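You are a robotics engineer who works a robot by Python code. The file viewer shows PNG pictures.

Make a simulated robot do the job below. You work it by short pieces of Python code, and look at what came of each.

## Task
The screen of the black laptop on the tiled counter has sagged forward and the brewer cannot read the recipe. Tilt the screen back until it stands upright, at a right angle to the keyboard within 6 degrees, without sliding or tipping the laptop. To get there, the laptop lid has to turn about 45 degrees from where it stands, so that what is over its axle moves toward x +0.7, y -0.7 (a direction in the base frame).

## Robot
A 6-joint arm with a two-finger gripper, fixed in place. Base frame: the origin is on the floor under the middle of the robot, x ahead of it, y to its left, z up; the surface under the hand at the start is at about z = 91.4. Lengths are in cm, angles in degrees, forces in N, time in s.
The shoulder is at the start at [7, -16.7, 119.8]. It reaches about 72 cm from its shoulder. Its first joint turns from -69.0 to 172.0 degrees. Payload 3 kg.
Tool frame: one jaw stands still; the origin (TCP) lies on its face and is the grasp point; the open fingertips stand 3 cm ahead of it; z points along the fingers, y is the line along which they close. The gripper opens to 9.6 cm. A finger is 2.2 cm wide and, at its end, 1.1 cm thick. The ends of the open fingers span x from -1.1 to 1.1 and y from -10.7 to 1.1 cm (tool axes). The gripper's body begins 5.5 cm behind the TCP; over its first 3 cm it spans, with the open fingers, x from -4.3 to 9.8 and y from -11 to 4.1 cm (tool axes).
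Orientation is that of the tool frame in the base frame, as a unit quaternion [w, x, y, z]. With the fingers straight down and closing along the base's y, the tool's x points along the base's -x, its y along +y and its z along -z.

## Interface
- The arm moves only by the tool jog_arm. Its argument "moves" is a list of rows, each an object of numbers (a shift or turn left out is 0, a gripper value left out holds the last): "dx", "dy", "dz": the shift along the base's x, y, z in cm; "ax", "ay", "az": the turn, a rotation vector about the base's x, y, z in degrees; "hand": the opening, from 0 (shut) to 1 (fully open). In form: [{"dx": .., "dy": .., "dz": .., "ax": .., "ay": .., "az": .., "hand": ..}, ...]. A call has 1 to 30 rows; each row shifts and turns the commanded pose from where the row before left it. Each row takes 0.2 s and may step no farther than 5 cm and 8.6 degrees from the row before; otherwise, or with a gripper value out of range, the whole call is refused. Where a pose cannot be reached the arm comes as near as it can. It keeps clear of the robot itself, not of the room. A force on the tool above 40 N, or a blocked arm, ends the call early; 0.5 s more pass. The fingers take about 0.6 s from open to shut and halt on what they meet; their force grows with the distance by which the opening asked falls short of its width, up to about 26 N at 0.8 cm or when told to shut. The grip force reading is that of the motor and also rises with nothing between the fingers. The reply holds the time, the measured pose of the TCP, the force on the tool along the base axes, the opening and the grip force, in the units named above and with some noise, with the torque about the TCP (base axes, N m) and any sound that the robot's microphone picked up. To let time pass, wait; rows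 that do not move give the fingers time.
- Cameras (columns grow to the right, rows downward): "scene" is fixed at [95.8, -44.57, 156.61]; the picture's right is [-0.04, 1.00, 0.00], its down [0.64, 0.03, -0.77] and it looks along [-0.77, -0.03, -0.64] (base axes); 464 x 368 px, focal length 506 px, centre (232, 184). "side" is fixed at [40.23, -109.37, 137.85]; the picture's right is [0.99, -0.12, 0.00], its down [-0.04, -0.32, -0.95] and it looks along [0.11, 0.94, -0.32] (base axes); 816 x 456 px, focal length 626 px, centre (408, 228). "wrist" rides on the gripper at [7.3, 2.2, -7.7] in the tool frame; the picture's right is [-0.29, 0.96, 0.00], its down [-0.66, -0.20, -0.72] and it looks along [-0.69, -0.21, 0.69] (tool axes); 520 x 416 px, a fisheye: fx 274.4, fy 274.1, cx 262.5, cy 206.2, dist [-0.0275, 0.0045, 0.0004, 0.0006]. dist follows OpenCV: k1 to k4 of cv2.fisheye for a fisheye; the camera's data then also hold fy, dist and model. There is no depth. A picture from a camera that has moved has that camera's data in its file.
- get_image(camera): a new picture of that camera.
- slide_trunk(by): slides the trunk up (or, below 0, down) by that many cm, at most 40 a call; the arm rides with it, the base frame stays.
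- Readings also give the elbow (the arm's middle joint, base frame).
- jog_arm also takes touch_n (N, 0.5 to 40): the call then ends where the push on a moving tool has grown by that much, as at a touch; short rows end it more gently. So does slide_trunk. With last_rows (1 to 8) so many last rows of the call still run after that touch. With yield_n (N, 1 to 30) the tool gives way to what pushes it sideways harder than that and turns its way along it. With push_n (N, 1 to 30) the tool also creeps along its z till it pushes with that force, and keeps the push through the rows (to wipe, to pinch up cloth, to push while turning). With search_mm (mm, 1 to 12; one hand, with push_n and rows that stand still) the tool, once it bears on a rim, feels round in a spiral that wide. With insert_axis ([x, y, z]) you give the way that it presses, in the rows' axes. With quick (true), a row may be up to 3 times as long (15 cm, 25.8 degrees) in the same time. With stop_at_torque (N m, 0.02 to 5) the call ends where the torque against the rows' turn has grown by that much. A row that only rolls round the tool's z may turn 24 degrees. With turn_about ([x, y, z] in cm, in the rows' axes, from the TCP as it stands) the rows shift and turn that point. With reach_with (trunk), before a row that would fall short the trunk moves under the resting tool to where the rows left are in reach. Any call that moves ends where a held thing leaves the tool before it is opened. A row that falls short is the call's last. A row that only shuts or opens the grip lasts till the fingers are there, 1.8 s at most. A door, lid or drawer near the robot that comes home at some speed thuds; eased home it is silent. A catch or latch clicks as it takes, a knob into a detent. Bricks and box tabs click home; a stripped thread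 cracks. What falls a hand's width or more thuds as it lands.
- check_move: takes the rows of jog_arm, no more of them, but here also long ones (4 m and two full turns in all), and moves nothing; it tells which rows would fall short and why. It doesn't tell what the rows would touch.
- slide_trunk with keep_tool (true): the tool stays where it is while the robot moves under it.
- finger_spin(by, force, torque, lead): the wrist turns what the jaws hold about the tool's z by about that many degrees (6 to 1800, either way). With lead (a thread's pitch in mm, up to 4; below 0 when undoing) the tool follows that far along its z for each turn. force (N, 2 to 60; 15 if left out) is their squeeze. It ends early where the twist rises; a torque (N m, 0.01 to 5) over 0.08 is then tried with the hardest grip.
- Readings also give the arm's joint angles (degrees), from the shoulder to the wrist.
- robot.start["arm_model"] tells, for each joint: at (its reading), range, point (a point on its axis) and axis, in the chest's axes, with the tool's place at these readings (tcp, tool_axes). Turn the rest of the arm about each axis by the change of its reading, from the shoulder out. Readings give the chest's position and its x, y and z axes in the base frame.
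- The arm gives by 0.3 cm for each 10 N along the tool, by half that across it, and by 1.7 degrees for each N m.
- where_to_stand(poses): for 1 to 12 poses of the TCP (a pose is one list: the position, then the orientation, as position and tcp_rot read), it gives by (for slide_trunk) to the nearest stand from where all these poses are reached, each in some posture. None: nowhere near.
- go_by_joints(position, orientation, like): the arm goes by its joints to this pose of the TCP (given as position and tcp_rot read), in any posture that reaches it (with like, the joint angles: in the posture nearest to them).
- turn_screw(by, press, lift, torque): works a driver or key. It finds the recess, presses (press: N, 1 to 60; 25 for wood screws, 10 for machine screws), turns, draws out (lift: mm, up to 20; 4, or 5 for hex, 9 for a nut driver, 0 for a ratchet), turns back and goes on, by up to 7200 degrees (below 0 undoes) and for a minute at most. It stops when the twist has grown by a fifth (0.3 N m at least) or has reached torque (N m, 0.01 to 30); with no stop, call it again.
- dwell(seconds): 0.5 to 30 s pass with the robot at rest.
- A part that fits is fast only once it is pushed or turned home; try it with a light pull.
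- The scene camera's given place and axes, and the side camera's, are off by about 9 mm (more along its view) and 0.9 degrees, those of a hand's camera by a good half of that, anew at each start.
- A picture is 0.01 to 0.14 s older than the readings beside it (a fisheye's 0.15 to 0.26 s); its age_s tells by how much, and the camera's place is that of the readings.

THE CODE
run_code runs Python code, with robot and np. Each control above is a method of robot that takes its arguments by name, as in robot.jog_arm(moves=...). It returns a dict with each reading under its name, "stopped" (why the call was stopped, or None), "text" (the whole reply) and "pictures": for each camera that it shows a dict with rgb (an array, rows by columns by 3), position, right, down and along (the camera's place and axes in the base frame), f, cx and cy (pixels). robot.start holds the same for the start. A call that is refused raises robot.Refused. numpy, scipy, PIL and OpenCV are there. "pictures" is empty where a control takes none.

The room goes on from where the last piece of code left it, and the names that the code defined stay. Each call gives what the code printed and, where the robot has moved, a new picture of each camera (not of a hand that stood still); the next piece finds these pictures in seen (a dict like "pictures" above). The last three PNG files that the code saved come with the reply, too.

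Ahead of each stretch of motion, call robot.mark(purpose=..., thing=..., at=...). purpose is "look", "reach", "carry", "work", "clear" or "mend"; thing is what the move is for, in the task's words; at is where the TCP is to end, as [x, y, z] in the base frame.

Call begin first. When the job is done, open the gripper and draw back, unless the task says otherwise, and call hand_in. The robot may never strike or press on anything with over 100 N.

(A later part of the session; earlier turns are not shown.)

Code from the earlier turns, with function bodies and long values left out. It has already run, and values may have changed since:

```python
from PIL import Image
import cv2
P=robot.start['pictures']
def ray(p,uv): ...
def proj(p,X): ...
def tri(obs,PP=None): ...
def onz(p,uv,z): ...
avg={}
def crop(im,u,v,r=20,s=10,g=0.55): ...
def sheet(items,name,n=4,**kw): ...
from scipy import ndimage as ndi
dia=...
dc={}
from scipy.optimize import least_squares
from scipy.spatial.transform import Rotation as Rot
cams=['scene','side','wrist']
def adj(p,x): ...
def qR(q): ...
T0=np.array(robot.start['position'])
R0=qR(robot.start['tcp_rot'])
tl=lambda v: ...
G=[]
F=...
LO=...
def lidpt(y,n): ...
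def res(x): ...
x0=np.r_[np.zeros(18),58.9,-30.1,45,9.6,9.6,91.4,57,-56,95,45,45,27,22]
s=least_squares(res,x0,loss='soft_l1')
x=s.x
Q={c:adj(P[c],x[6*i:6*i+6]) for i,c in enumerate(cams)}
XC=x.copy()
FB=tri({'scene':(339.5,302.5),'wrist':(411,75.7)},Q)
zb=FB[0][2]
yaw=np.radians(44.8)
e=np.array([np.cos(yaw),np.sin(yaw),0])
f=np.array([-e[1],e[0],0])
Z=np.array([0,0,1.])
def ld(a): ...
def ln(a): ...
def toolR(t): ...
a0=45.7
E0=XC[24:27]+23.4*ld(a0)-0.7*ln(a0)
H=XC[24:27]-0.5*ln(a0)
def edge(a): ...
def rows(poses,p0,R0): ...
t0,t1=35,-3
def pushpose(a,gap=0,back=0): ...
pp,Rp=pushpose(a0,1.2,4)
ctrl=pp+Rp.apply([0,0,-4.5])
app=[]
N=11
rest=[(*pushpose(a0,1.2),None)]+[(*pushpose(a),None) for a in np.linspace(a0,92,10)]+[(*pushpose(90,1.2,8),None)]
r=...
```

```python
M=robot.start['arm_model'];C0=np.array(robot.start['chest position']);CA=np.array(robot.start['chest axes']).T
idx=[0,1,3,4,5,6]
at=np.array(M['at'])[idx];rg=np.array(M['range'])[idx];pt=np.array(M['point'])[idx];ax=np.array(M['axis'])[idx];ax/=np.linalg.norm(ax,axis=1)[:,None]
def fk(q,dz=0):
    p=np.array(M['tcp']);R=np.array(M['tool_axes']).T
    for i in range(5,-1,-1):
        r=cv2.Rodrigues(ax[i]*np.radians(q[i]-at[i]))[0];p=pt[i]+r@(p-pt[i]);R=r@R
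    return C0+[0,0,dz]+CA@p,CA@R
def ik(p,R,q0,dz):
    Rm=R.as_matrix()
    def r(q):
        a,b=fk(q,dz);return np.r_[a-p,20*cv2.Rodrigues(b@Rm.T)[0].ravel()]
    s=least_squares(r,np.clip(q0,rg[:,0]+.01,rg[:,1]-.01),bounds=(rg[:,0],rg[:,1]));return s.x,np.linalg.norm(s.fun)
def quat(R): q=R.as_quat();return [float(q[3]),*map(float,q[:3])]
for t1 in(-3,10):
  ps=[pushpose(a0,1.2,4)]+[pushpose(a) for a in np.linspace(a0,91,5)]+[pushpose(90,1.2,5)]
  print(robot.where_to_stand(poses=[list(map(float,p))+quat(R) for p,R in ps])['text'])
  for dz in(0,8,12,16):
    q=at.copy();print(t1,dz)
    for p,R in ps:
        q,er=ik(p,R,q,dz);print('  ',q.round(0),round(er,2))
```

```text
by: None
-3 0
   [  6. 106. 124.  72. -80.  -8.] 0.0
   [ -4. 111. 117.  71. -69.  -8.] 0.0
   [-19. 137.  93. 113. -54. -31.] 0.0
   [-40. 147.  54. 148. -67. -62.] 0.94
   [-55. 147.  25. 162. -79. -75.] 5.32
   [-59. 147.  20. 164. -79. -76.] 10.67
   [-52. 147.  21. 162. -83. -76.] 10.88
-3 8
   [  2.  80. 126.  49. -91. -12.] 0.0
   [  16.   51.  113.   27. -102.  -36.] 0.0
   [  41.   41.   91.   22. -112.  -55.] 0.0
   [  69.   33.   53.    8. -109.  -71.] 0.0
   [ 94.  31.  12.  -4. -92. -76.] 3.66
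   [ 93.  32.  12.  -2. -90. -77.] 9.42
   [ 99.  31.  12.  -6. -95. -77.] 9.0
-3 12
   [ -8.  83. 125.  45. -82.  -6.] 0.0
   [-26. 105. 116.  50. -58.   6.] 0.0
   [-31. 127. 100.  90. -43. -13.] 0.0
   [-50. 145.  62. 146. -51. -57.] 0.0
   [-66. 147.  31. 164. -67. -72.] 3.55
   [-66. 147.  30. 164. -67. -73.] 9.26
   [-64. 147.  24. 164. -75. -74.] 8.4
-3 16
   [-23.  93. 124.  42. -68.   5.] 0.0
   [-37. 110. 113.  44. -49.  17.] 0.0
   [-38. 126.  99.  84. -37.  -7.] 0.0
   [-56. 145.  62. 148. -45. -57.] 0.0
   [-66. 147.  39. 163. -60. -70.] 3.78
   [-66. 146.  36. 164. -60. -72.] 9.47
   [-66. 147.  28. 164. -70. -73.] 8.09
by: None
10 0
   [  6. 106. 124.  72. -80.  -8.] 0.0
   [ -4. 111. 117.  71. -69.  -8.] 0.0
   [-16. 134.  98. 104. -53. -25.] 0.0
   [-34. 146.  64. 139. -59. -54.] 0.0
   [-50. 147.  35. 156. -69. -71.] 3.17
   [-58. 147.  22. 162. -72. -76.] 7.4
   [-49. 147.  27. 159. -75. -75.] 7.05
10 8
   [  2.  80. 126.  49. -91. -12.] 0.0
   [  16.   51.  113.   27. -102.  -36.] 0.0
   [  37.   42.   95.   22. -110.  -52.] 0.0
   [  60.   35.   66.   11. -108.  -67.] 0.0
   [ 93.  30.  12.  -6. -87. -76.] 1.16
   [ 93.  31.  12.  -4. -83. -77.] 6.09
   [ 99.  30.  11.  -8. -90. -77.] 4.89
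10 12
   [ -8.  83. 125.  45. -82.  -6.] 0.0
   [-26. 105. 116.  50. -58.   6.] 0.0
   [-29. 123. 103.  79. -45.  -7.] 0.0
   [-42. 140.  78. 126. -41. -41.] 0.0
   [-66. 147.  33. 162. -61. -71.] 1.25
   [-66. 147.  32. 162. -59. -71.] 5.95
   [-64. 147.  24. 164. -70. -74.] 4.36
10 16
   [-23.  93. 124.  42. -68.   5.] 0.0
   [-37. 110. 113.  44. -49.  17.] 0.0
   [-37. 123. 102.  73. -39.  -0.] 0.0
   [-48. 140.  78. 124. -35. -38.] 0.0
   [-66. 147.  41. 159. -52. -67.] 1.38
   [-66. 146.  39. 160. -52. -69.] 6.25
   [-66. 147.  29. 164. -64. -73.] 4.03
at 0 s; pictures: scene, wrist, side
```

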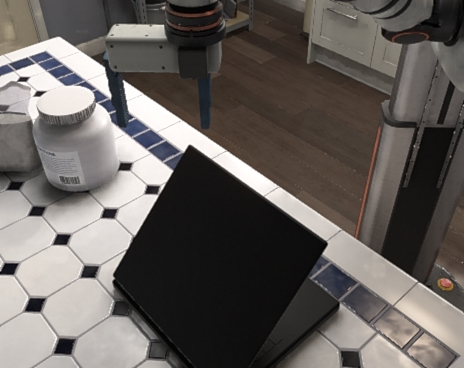

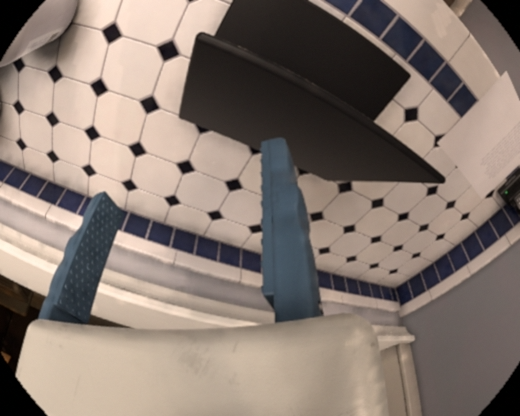

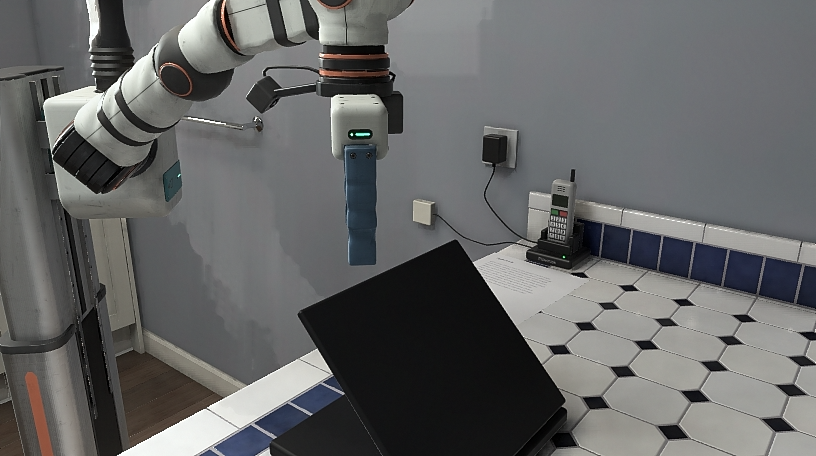

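```python
def pose2(a,t,gap=0,back=0,s=0,dep=1.1):
    R=toolR(t)
    tip=edge(a)-dep*ld(a)-gap*ln(a)+back*ld(a)+s*e
    return tip-R.apply([0,0,3]),R
for s_ in(0,-3):
 for ta,tb in((45,60),(50,60),(50,70),(55,55),(60,60)):
    tt=lambda a:ta+(tb-ta)*(a-a0)/(90-a0)
    ps=[pose2(a0,ta,1.2,3.5,s_),pose2(a0,ta,1,0,s_)]+[pose2(a,tt(a),s=s_) for a in np.linspace(a0,93,6)]+[pose2(90,tb,7,3,s_)]
    q=at.copy();print(s_,ta,tb,robot.check_move(moves=rows([(*p,None) for p in ps],T0,R0))['text'])
    for u in np.linspace(.1,.9,5):
        q,er=ik(T0+(ps[0][0]-T0)*u,Rot.from_rotvec((ps[0][1]*R0.inv()).as_rotvec()*u)*R0,q,0)
    for p,R in ps:
        q,er=ik(p,R,q,0);print('  ',q.round(0),round(er,2))
```

```text
0 45 60 every row is in reach
   [  19.   67.  130.   36. -109.  -23.] 0.01
   [  20.   57.  123.   26. -107.  -32.] 0.0
   [  24.   53.  120.   23. -108.  -37.] 0.0
   [  33.   46.  112.   15. -107.  -48.] 0.0
   [  40.   42.  103.    9. -102.  -55.] 0.0
   [ 46.  40.  94.   4. -94. -60.] 0.0
   [ 51.  37.  83.   1. -85. -63.] 0.0
   [ 56.  36.  71.  -3. -74. -66.] 0.0
   [ 48.  39.  98.   1. -95. -61.] 0.0
0 50 60 would fall short: row 1 (row 1: the arm can't take that pose from this posture; short by 0.4 cm and 3.0 degrees; another posture of the arm reaches the last pose; with reach_with the robot looks for a place from which the rows are in reach)
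   [  16.   63.  132.   27. -108.  -25.] 0.26
   [  9.  68. 127.  28. -97. -21.] 0.04
   [  17.   58.  124.   22. -102.  -31.] 0.0
   [  28.   49.  115.   14. -103.  -44.] 0.0
   [ 36.  44. 106.   8. -99. -53.] 0.0
   [ 43.  40.  95.   4. -93. -59.] 0.0
   [ 50.  38.  84.   0. -84. -63.] 0.0
   [ 57.  36.  70.  -3. -74. -66.] 0.0
   [ 48.  39.  98.   1. -95. -61.] 0.0
0 50 70 would fall short: row 1 (row 1: the arm can't take that pose from this posture; short by 0.4 cm and 3.0 degrees; another posture of the arm reaches the last pose; with reach_with the robot looks for a place from which the rows are in reach)
   [  16.   63.  132.   27. -108.  -25.] 0.26
   [  9.  68. 127.  28. -97. -21.] 0.04
   [  17.   58.  124.   22. -102.  -31.] 0.0
   [  25.   50.  117.   13. -100.  -42.] 0.0
   [ 31.  46. 109.   7. -95. -49.] 0.0
   [ 36.  43. 100.   2. -86. -54.] 0.0
   [ 41.  40.  90.  -2. -76. -56.] 0.0
   [ 45.  38.  78.  -6. -64. -58.] 0.0
   [ 36.  43. 104.  -1. -85. -53.] 0.0
0 55 55 would fall short: row 1, 2 (row 1: the arm can't take that pose from this posture; short by 1.4 cm and 7.0 degrees; another posture of the arm reaches the last pose; with reach_with the robot looks for a place from which the rows are in reach)
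   [  12.   60.  134.   18. -106.  -26.] 0.41
   [  6.  65. 128.  19. -96. -21.] 0.23
   [  7.  67. 127.  21. -95. -21.] 0.08
   [  24.   50.  117.   13. -100.  -41.] 0.0
   [ 35.  44. 106.   8. -98. -52.] 0.0
   [ 45.  40.  94.   4. -94. -60.] 0.0
   [ 54.  37.  80.   1. -87. -65.] 0.0
   [ 64.  34.  64.  -3. -78. -70.] 0.0
   [  53.   37.   93.    1. -100.  -65.] 0.0
0 60 60 would fall short: row 1, 2 (row 1: the arm can't take that pose from this posture; short by 1.3 cm and 9.0 degrees; another posture of the arm reaches the last pose; with reach_with the robot looks for a place from which the rows are in reach)
   [   8.   58.  135.   10. -103.  -25.] 0.48
   [  2.  64. 129.  11. -93. -19.] 0.31
   [  4.  65. 128.  13. -92. -20.] 0.21
   [ 18.  54. 120.  10. -94. -36.] 0.0
   [ 30.  46. 110.   6. -93. -48.] 0.0
   [ 39.  42.  98.   3. -89. -56.] 0.0
   [ 48.  38.  85.   0. -83. -62.] 0.0
   [ 57.  35.  70.  -3. -75. -66.] 0.0
   [ 48.  39.  98.   1. -95. -61.] 0.0
-3 45 60 would fall short: row 1, 2, 3, 4 (row 1: the arm can't take that pose from this posture; short by 2.6 cm and 15.0 degrees; another posture of the arm reaches the last pose; with reach_with the robot looks for a place from which the rows are in reach)
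   [  20.   67.  128.   37. -112.  -24.] 2.04
   [  13.   71.  123.   37. -101.  -23.] 1.74
   [  14.   73.  122.   39. -100.  -24.] 1.45
   [ 16.  75. 117.  38. -94. -27.] 0.54
   [ 29.  59. 109.  25. -97. -43.] 0.0
   [ 39.  50.  98.  15. -93. -54.] 0.0
   [ 46.  45.  87.   8. -85. -61.] 0.0
   [ 52.  42.  74.   3. -75. -65.] 0.0
   [ 41.  51. 102.  13. -94. -55.] 0.0
-3 50 60 would fall short: row 1, 2, 3, 4 (row 1: the arm can't take that pose from this posture; short by 3.3 cm and 19.0 degrees; another posture of the arm reaches the last pose; with reach_with the robot looks for a place from which the rows are in reach)
   [  17.   63.  131.   26. -112.  -26.] 2.34
   [  10.   68.  125.   28. -100.  -22.] 2.1
   [ 12.  70. 124.  30. -99. -23.] 1.87
   [ 14.  73. 119.  32. -93. -26.] 0.97
   [ 23.  65. 111.  27. -91. -37.] 0.0
   [ 36.  52.  99.  15. -91. -52.] 0.0
   [ 45.  46.  87.   8. -84. -60.] 0.0
   [ 53.  41.  74.   3. -75. -66.] 0.0
   [ 41.  51. 102.  13. -94. -55.] 0.0
-3 50 70 would fall short: row 1, 2, 3, 4, 5 (row 1: the arm can't take that pose from this posture; short by 3.3 cm and 19.0 degrees; another posture of the arm reaches the last pose; with reach_with the robot looks for a place from which the rows are in reach)
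   [  17.   63.  131.   26. -112.  -26.] 2.34
   [  10.   68.  125.   28. -100.  -22.] 2.1
   [ 12.  70. 124.  30. -99. -23.] 1.87
   [ 13.  72. 119.  29. -93. -25.] 1.18
   [ 13.  74. 114.  27. -84. -26.] 0.28
   [ 26.  57. 104.  14. -83. -44.] 0.0
   [ 34.  50.  93.   6. -75. -51.] 0.0
   [ 40.  45.  81.   0. -64. -55.] 0.0
   [ 24.  63. 109.  12. -81. -38.] 0.0
-3 55 55 would fall short: row 1, 2, 3, 4 (row 1: joint 5 at its end (1 is at the shoulder); short by 3.7 cm and 23.0 degrees; another posture of the arm reaches the last pose; with reach_with the robot looks for a place from which the rows are in reach)
   [  13.   60.  133.   17. -110.  -26.] 2.53
   [  6.  66. 127.  19. -98. -21.] 2.33
   [  8.  67. 126.  21. -97. -22.] 2.16
   [ 13.  72. 120.  28. -92. -25.] 1.24
   [ 21.  67. 112.  27. -90. -34.] 0.0
   [ 38.  51.  98.  15. -92. -54.] 0.0
   [ 50.  44.  84.   8. -87. -64.] 0.0
   [ 60.  39.  67.   3. -79. -70.] 0.0
   [ 48.  47.  97.  11. -99. -60.] 0.0
-3 60 60 would fall short: row 1, 2, 3, 4, 5 (row 1: the arm can't take that pose from this posture; short by 4.4 cm and 27.0 degrees; another posture of the arm reaches the last pose; with reach_with the robot looks for a place from which the rows are in reach)
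   [   8.   59.  134.    8. -106.  -26.] 2.62
   [  2.  64. 128.  10. -96. -19.] 2.44
   [  4.  66. 127.  12. -95. -20.] 2.33
   [  9.  70. 121.  20. -90. -23.] 1.61
   [ 12.  74. 115.  25. -83. -26.] 0.42
   [ 31.  55. 102.  15. -86. -48.] 0.0
   [ 43.  46.  89.   8. -83. -59.] 0.0
   [ 54.  41.  73.   3. -75. -66.] 0.0
   [ 41.  51. 102.  13. -94. -55.] 0.0
at 0 s; pictures: scene, wrist, side
```

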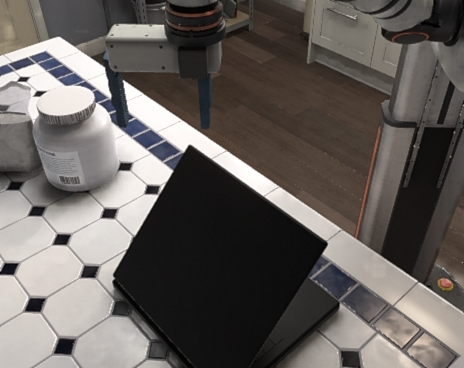

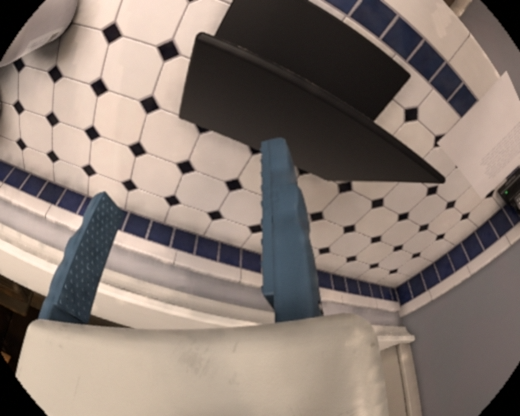

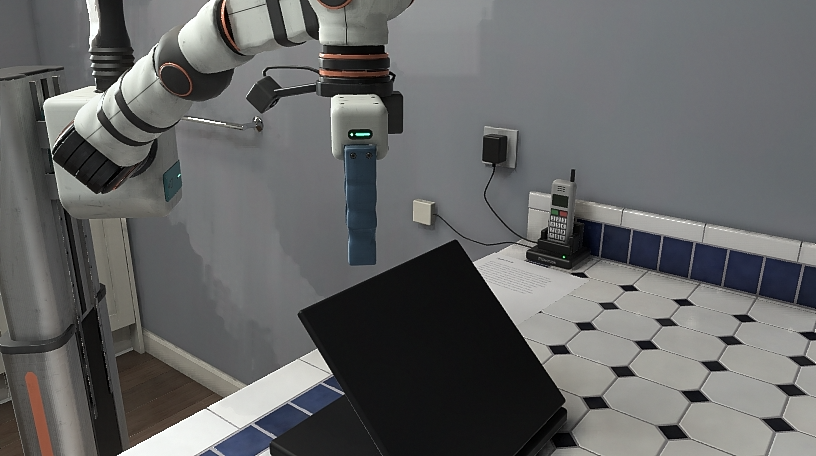

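```python
def jac(q,dz=0):
    p,R=fk(q,dz);J=[]
    for i in range(6):
        q2=q.copy();q2[i]+=.05;p2,R2=fk(q2,dz)
        J.append(np.r_[p2-p,20*cv2.Rodrigues(R2@R.T)[0].ravel()]/np.radians(.05))
    return np.array(J).T
out=[]
for s_ in(0,2,4):
 for ta,tb in((30,45),(35,45),(35,50),(35,55),(40,50),(45,45),(45,55)):
    tt=lambda a:ta+(tb-ta)*(a-a0)/(90-a0)
    ps=[pose2(a0,ta,1.2,3.5,s_),pose2(a0,ta,1,0,s_)]+[pose2(a,tt(a),s=s_) for a in np.linspace(a0,92,12)]+[pose2(90,tb,7,3,s_)]
    ps=[(T0+(ps[0][0]-T0)*u,Rot.from_rotvec((ps[0][1]*R0.inv()).as_rotvec()*u)*R0) for u in np.linspace(.1,.9,8)]+ps
    q=at.copy();qs=[];ers=[];sv=[]
    for p,R in ps:
        q,er=ik(p,R,q,0);qs.append(q);ers.append(er);sv.append(np.linalg.svd(jac(q))[1][-1])
    qs=np.array(qs)
    print(s_,ta,tb,'err',round(max(ers),2),'sv',round(min(sv[8:]),2),'step',np.abs(np.diff(qs[8:-1],axis=0)).max().round(0),'travel',np.abs(np.diff(qs,axis=0)).sum().round(0),qs[8].round(0),qs[10].round(0),qs[-2].round(0))
```

```text
0 30 45 err 0.0 sv 2.66 step 8.0 travel 586.0 [  3. 115. 121.  83. -74. -10.] [ -6. 120. 113.  85. -63. -12.] [-39. 143.  66. 112. -36. -36.]
0 35 45 err 0.0 sv 2.35 step 9.0 travel 672.0 [  7. 104. 125.  71. -82.  -8.] [ -3. 112. 118.  73. -69.  -8.] [-39. 143.  65. 113. -36. -37.]
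0 35 50 err 0.0 sv 2.35 step 9.0 travel 592.0 [  7. 104. 125.  71. -82.  -8.] [ -3. 112. 118.  73. -69.  -8.] [-34. 138.  75.  90. -33. -19.]
0 35 55 err 0.0 sv 2.35 step 9.0 travel 545.0 [  7. 104. 125.  71. -82.  -8.] [ -3. 112. 118.  73. -69.  -8.] [-32. 133.  81.  69. -34.  -4.]
0 40 50 err 0.0 sv 1.43 step 12.0 travel 692.0 [ 11.  90. 129.  58. -93. -10.] [  0. 102. 122.  61. -76.  -7.] [-34. 138.  75.  91. -34. -19.]
0 45 45 err 0.01 sv 0.0 step 10.0 travel 795.0 [  19.   67.  130.   36. -109.  -23.] [  24.   53.  120.   23. -108.  -37.] [ 77.  32.  48.  -5. -83. -74.]
0 45 55 err 0.01 sv 0.0 step 10.0 travel 739.0 [  19.   67.  130.   36. -109.  -23.] [  24.   53.  120.   23. -108.  -37.] [ 62.  34.  66.  -2. -79. -69.]
2 30 45 err 0.0 sv 2.6 step 7.0 travel 542.0 [ -3. 127. 119.  90. -63.  -7.] [-12. 130. 112.  91. -56. -10.] [-42. 146.  63. 117. -36. -36.]
2 35 45 err 0.0 sv 2.59 step 8.0 travel 612.0 [ -1. 120. 124.  78. -68.  -1.] [ -9. 123. 117.  78. -60.  -3.] [-42. 146.  63. 118. -36. -37.]
2 35 50 err 0.0 sv 3.03 step 7.0 travel 531.0 [ -1. 120. 124.  78. -68.  -1.] [ -9. 123. 117.  78. -60.  -3.] [-37. 142.  74.  94. -33. -18.]
2 35 55 err 0.0 sv 3.76 step 7.0 travel 481.0 [ -1. 120. 124.  78. -68.  -1.] [ -9. 123. 117.  78. -60.  -3.] [-35. 137.  80.  72. -33.  -2.]
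2 40 50 err 0.0 sv 3.0 step 8.0 travel 598.0 [  1. 112. 128.  67. -75.   2.] [ -8. 116. 121.  66. -65.   1.] [-37. 142.  73.  95. -33. -19.]
2 45 45 err 0.0 sv 2.58 step 11.0 travel 743.0 [  1. 104. 131.  56. -81.   3.] [ -7. 110. 124.  55. -70.   4.] [-43. 147.  62. 120. -37. -39.]
2 45 55 err 0.0 sv 2.79 step 8.0 travel 591.0 [  1. 104. 131.  56. -81.   3.] [ -7. 110. 124.  55. -70.   4.] [-35. 137.  80.  74. -33.  -3.]
4 30 45 err 0.8 sv 2.63 step 7.0 travel 461.0 [ -9. 137. 118.  96. -54.  -5.] [-16. 138. 110.  97. -50.  -9.] [-41. 147.  67. 112. -34. -30.]
4 35 45 err 0.86 sv 2.63 step 7.0 travel 525.0 [ -7. 131. 123.  83. -58.   2.] [-14. 132. 115.  83. -53.   0.] [-41. 147.  67. 112. -34. -30.]
4 35 50 err 0.0 sv 2.86 step 7.0 travel 502.0 [ -7. 131. 123.  83. -58.   2.] [-14. 132. 115.  83. -53.   0.] [-40. 146.  71.  98. -32. -18.]
4 35 55 err 0.0 sv 3.67 step 7.0 travel 448.0 [ -7. 131. 123.  83. -58.   2.] [-14. 132. 115.  83. -53.   0.] [-38. 141.  78.  76. -32.  -1.]
4 40 50 err 0.0 sv 2.84 step 7.0 travel 563.0 [ -6. 125. 127.  72. -63.   8.] [-13. 127. 119.  70. -57.   7.] [-40. 146.  71.  99. -32. -19.]
4 45 45 err 0.97 sv 2.63 step 8.0 travel 636.0 [ -6. 120. 130.  61. -69.  12.] [-13. 122. 123.  59. -62.  12.] [-41. 147.  66. 113. -34. -31.]
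4 45 55 err 0.0 sv 3.59 step 7.0 travel 547.0 [ -6. 120. 130.  61. -69.  12.] [-13. 122. 123.  59. -62.  12.] [-38. 141.  78.  77. -32.  -2.]
at 0 s; pictures: none, as the robot has not moved
```

```python
S=2;ta,tb=40,55
tt=lambda a:ta+(tb-ta)*(a-a0)/(90-a0)
pp,Rp=pose2(a0,ta,1.2,2.8,S)
ctrl=pp+Rp.apply([0,0,-3.5])
app=[];N=11
for i in range(1,N+1):
    u=i/N;u=0.5*u+0.5*(3*u*u-2*u**3)
    app.append(((1-u)**2*T0+2*u*(1-u)*ctrl+u*u*pp,Rot.from_rotvec((Rp*R0.inv()).as_rotvec()*u)*R0,None))
for p,R,_ in app:
    t=p+R.apply([0,0,3])-E0;print(round(t@ld(a0),1),round(t@ln(a0),1),end=' | ')
rest=[(*pose2(a0,ta,1,0,S),None)]+[(*pose2(a,tt(a),s=S),None) for a in np.linspace(a0,93,12)]+[(*pose2(90,tb,7,3,S),None)]
ck=robot.check_move(moves=rows(app+rest,T0,R0))['text'];print(ck)
if ck.startswith('every'):
    robot.mark(purpose='reach',thing='laptop screen',at=list(map(float,pp)))
    r=robot.jog_arm(moves=rows(app,T0,R0));print(r['text'],pp,quat(Rp))
```

```text
4.3 6.4 | 4.4 5.1 | 4.5 3.7 | 4.4 2.3 | 4.3 1.1 | 4.0 0.1 | 3.6 -0.6 | 3.1 -1.0 | 2.6 -1.2 | 2.1 -1.3 | 1.7 -1.2 | every row is in reach
time_s: 2.7
position: [43.93, -40.06, 113.27]
tcp_rot: [0.127, -0.359, 0.869, -0.317]
ft_force: [0.5, 0.0, -0.4]
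wrist_torque: [-0.02, 0.01, 0.01]
grip_width: 9.61
grip_force: 0.0
joint angles: [-0.9, 113.0, 0.0, 127.9, 66.4, -73.4, 2.6]
elbow: [9.89, -40.57, 130.04]
joints allow a turn about the tool's z of: [170.0, -170.0]
trunk travel left (down, up): [-77.6, 16.4]
chest position: [0.07, -0.28, 119.8]
chest axes: [[1.0, 0.0, -0.0003], [0.0, 1.0, 0.0025], [0.0003, -0.0025, 1.0]] [ 44.13 -40.06 113.34] [0.13033374473648726, -0.35808902065646153, 0.868789085362371, -0.3162133669272619]
at 3 s; pictures: scene, wrist, side
```

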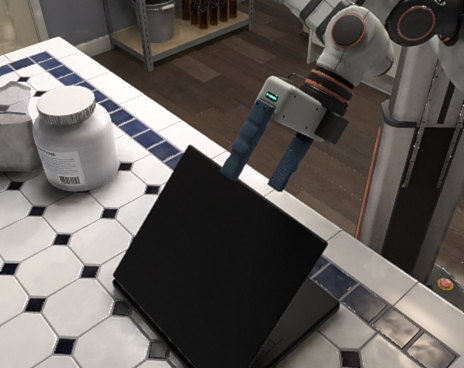

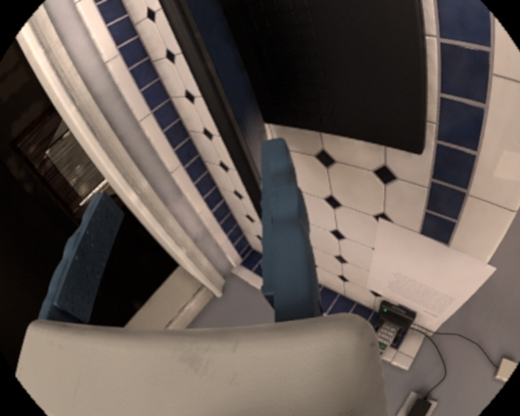

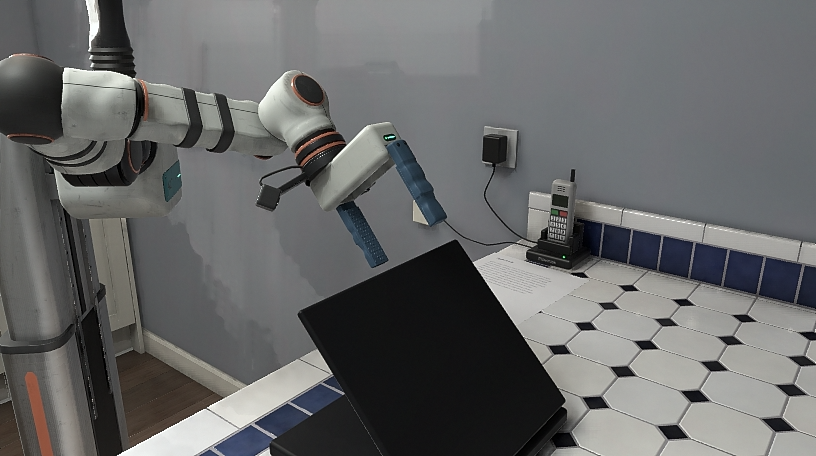

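```python
def fixcam(c,p,r):
    i=cams.index(c);x=XC[6*i:6*i+6].copy()
    if c=='wrist':
        D=qR(r['tcp_rot'])*R0.inv();x=np.r_[D.apply(x[:3]),D.apply(x[3:])]
    return adj(p,x)
def overlay(r,a,pics):
    T=np.array(r['position']);R=qR(r['tcp_rot']);W=13.2
    for c in cams:
        p=fixcam(c,pics[c],r);s=3 if c!='side' else 2
        im=cv2.resize(((p['rgb']/255.)**.55*255).astype(np.uint8),None,fx=s,fy=s,interpolation=cv2.INTER_CUBIC)
        def poly(L,col,n=25):
            for A,B in zip(L,L[1:]+L[:1]):
                for u in np.linspace(0,1,n):
                    cv2.circle(im,tuple(int(v) for v in proj(p,A+(B-A)*u)*s),1,col,-1)
        for th,col in((0,(0,255,0)),(.7,(255,255,0))):
            t=edge(a)+th*ln(a);b=t-23.4*ld(a);poly([t-W*e,t+W*e,b+W*e,b-W*e],col)
        poly([np.array(v+[93.33]) for v in([50.71,-30.87],[32.06,-49.48],[48.29,-65.7],[66.89,-47.2])],(255,0,255))
        for y0 in(0,-10.7): poly([T+R.apply(v) for v in([-1.1,y0,3],[1.1,y0,3],[1.1,y0+1.1,3],[-1.1,y0+1.1,3])],(255,0,0),6)
        Image.fromarray(im).save(c+'.png')
overlay(r,a0,seen);r1=r;seen1=dict(seen)
```

```text
at 3 s; pictures: scene.png, side.png, wrist.png
```

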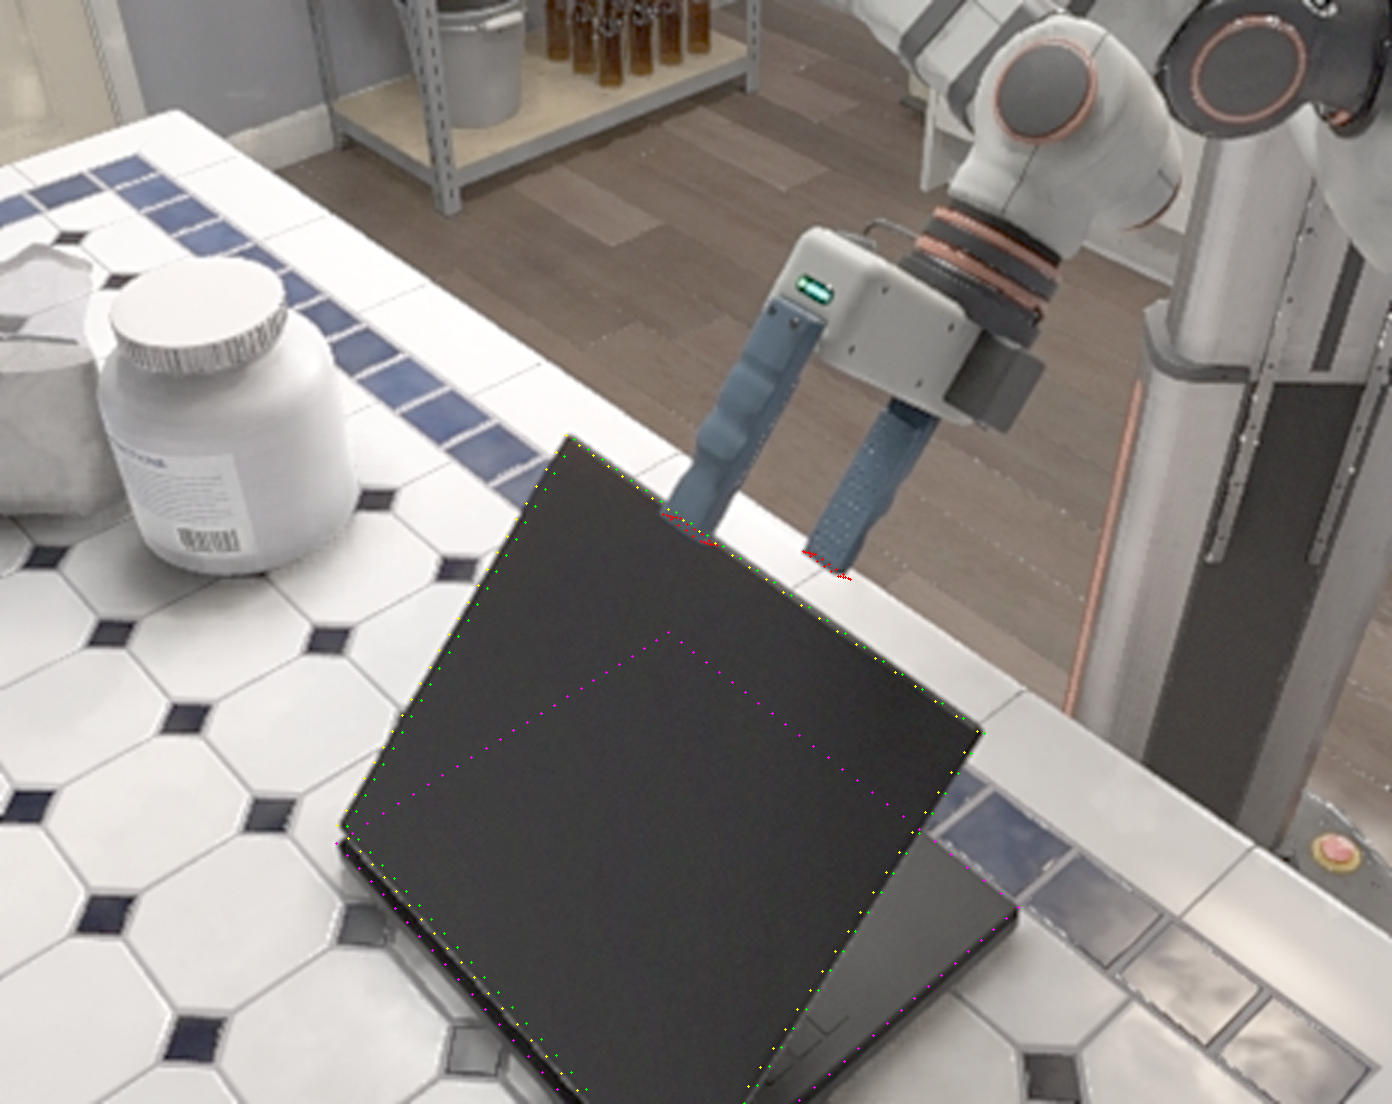

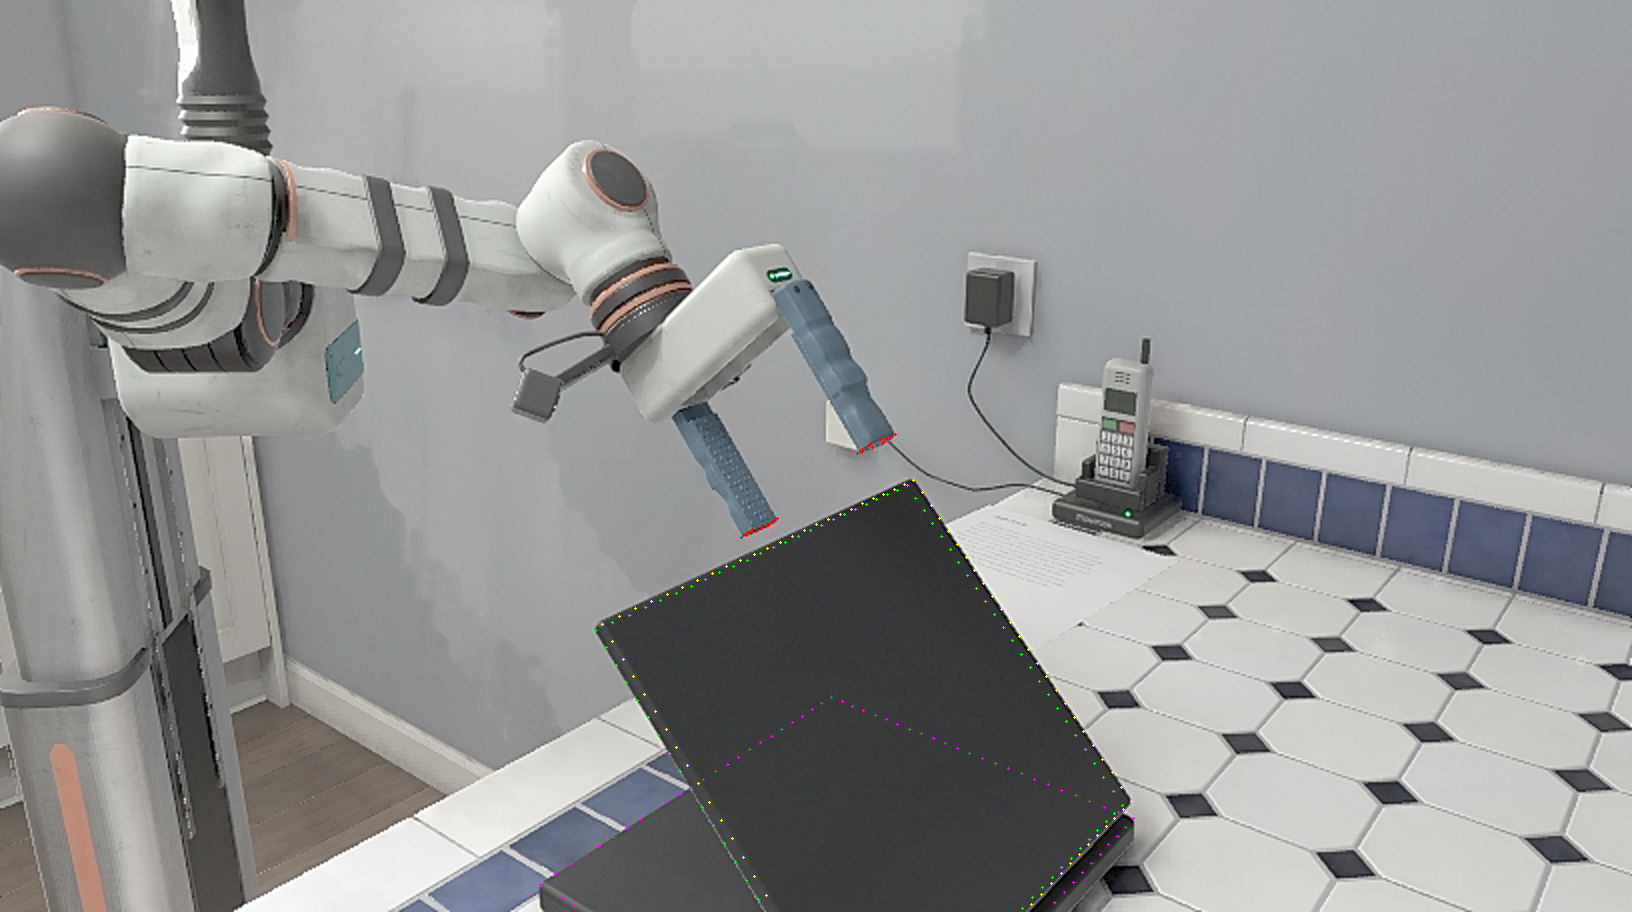

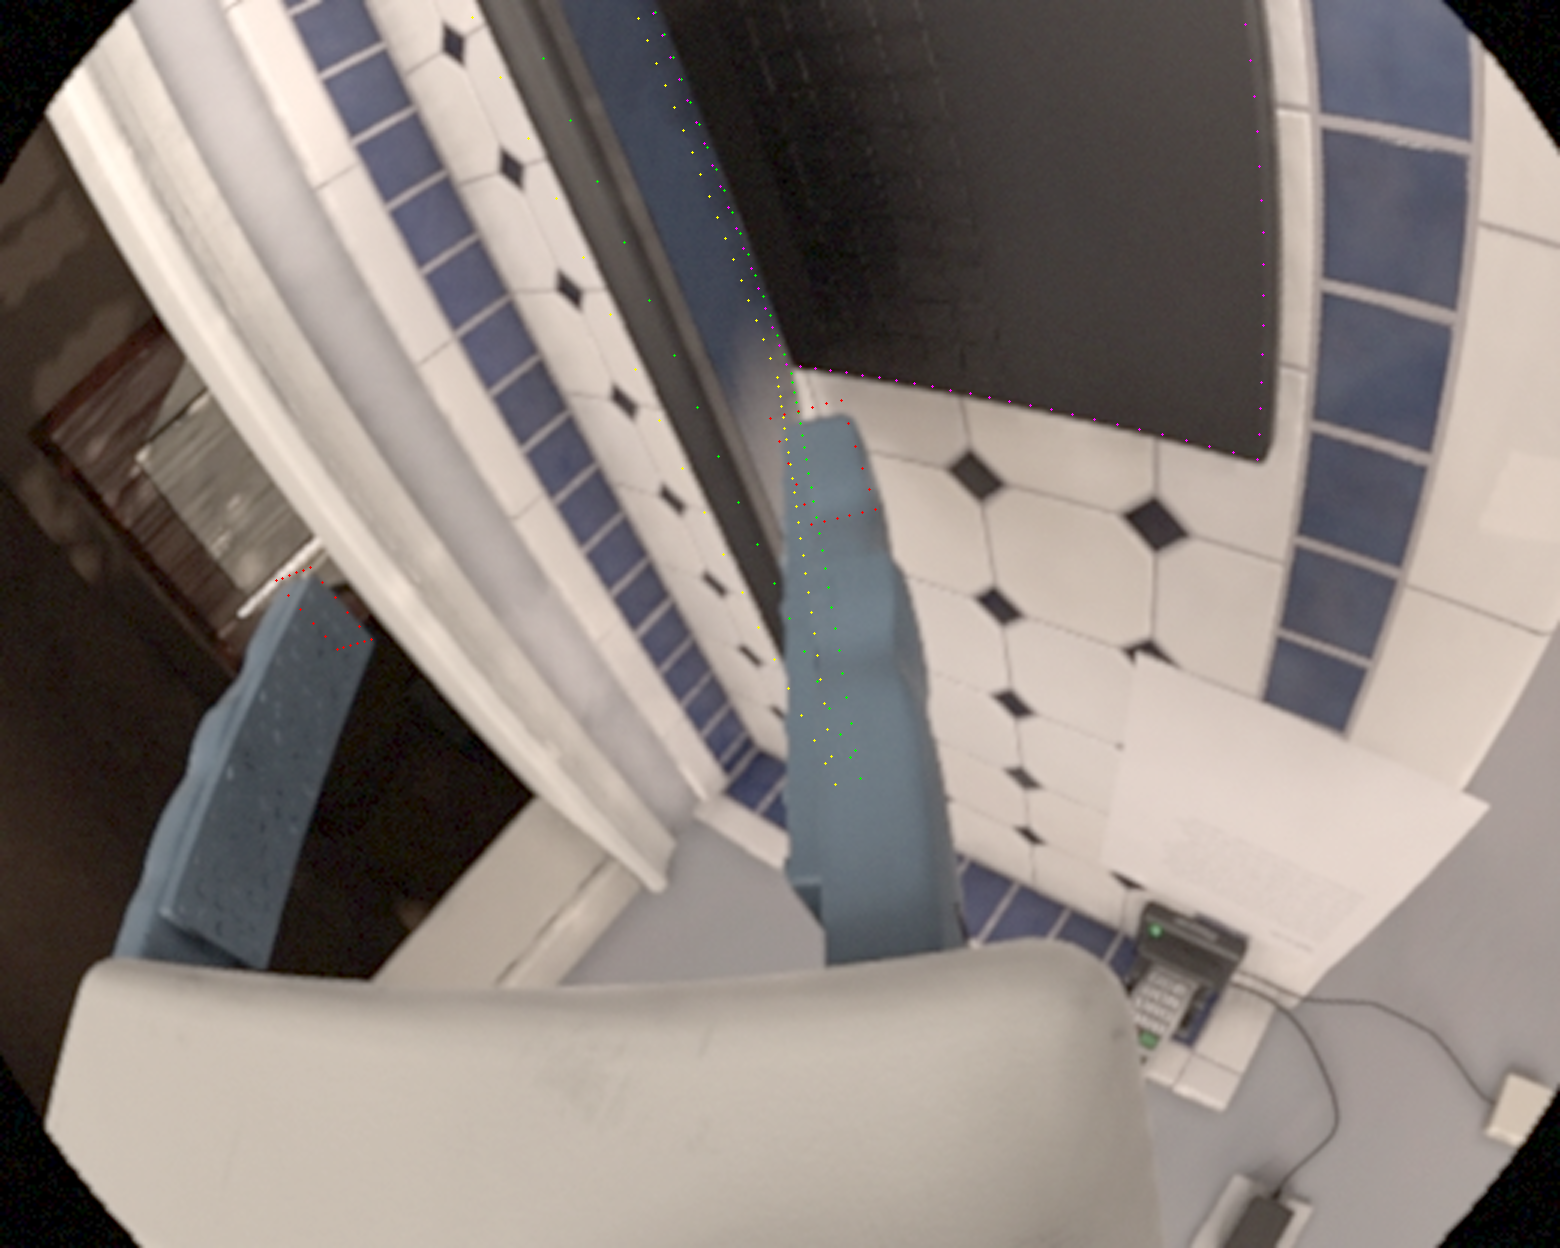

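```python
ins=[(*pose2(a0,ta,g,b,S),None) for g,b in((1.15,1.9),(1.0,0.9),(0.75,0.2),(0.25,0))]
robot.mark(purpose='reach',thing='laptop screen',at=list(map(float,ins[-1][0])))
arc=[(*pose2(a,tt(a),s=S),None) for a in (46.5,48,49.8,51.8,54,56.2,58.3,60)]
robot.mark(purpose='work',thing='laptop screen',at=list(map(float,arc[-1][0])))
r=robot.jog_arm(moves=rows(ins+arc,pp,Rp));print(r['text'],arc[-1][0]);last=arc[-1]
```

```text
time_s: 5.6
position: [48.96, -44.74, 115.38]
tcp_rot: [0.144, -0.353, 0.856, -0.349]
ft_force: [-1.7, 1.2, -3.6]
wrist_torque: [0.07, 0.09, 0.01]
grip_width: 9.61
grip_force: 0.2
joint angles: [-11.5, 125.3, 0.0, 112.0, 69.6, -56.1, -0.3]
elbow: [12.53, -38.0, 133.8]
joints allow a turn about the tool's z of: [170.0, -170.0]
trunk travel left (down, up): [-77.6, 16.4]
chest position: [0.07, -0.26, 119.79]
chest axes: [[1.0, 0.0, -0.0003], [0.0, 1.0, 0.0023], [0.0003, -0.0023, 1.0]] [ 49.08 -45.04 115.4 ]
at 6 s; pictures: scene, wrist, side
```

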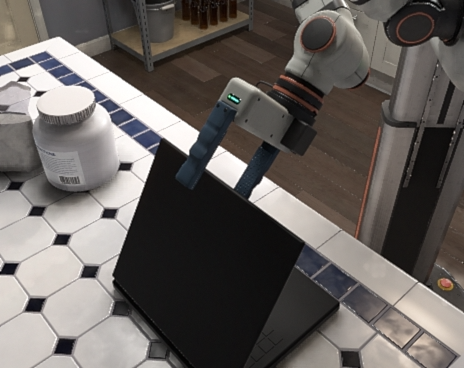

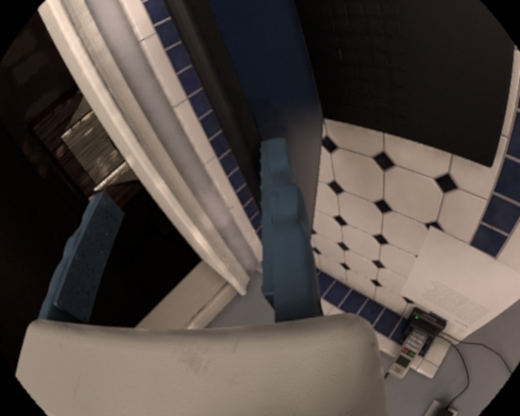

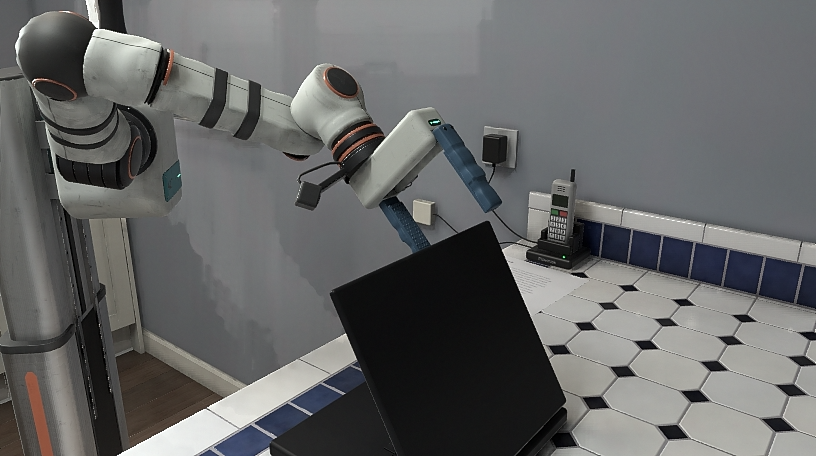

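```python
r2=r;seen2=dict(seen)
for o in ({'scene':(160.5,138),'side':(333,289.5)},{'scene':(304,243),'side':(490,221)}):
    X,er=tri(o,Q);d=X-H;print(X,er,np.degrees(np.arctan2(d[2],d@f))-1.2,np.hypot(d[2],d@f))
tip=np.array(r['position'])+qR(r['tcp_rot']).apply([0,0,3]);d=tip-H;print(np.degrees(np.arctan2(d[2],d@f)),np.hypot(d[2],d@f))
overlay(r,59,seen)
```

```text
[ 39.67 -57.26 114.8 ] [np.float64(0.07), np.float64(0.07)] 60.01177668446863 23.664973079474407
[ 58.51 -38.45 114.66] [np.float64(0.1), np.float64(0.1)] 59.68800264085322 23.58360540038911
58.74693589739405 22.43449331240224
at 6 s; pictures: scene.png, side.png, wrist.png
```

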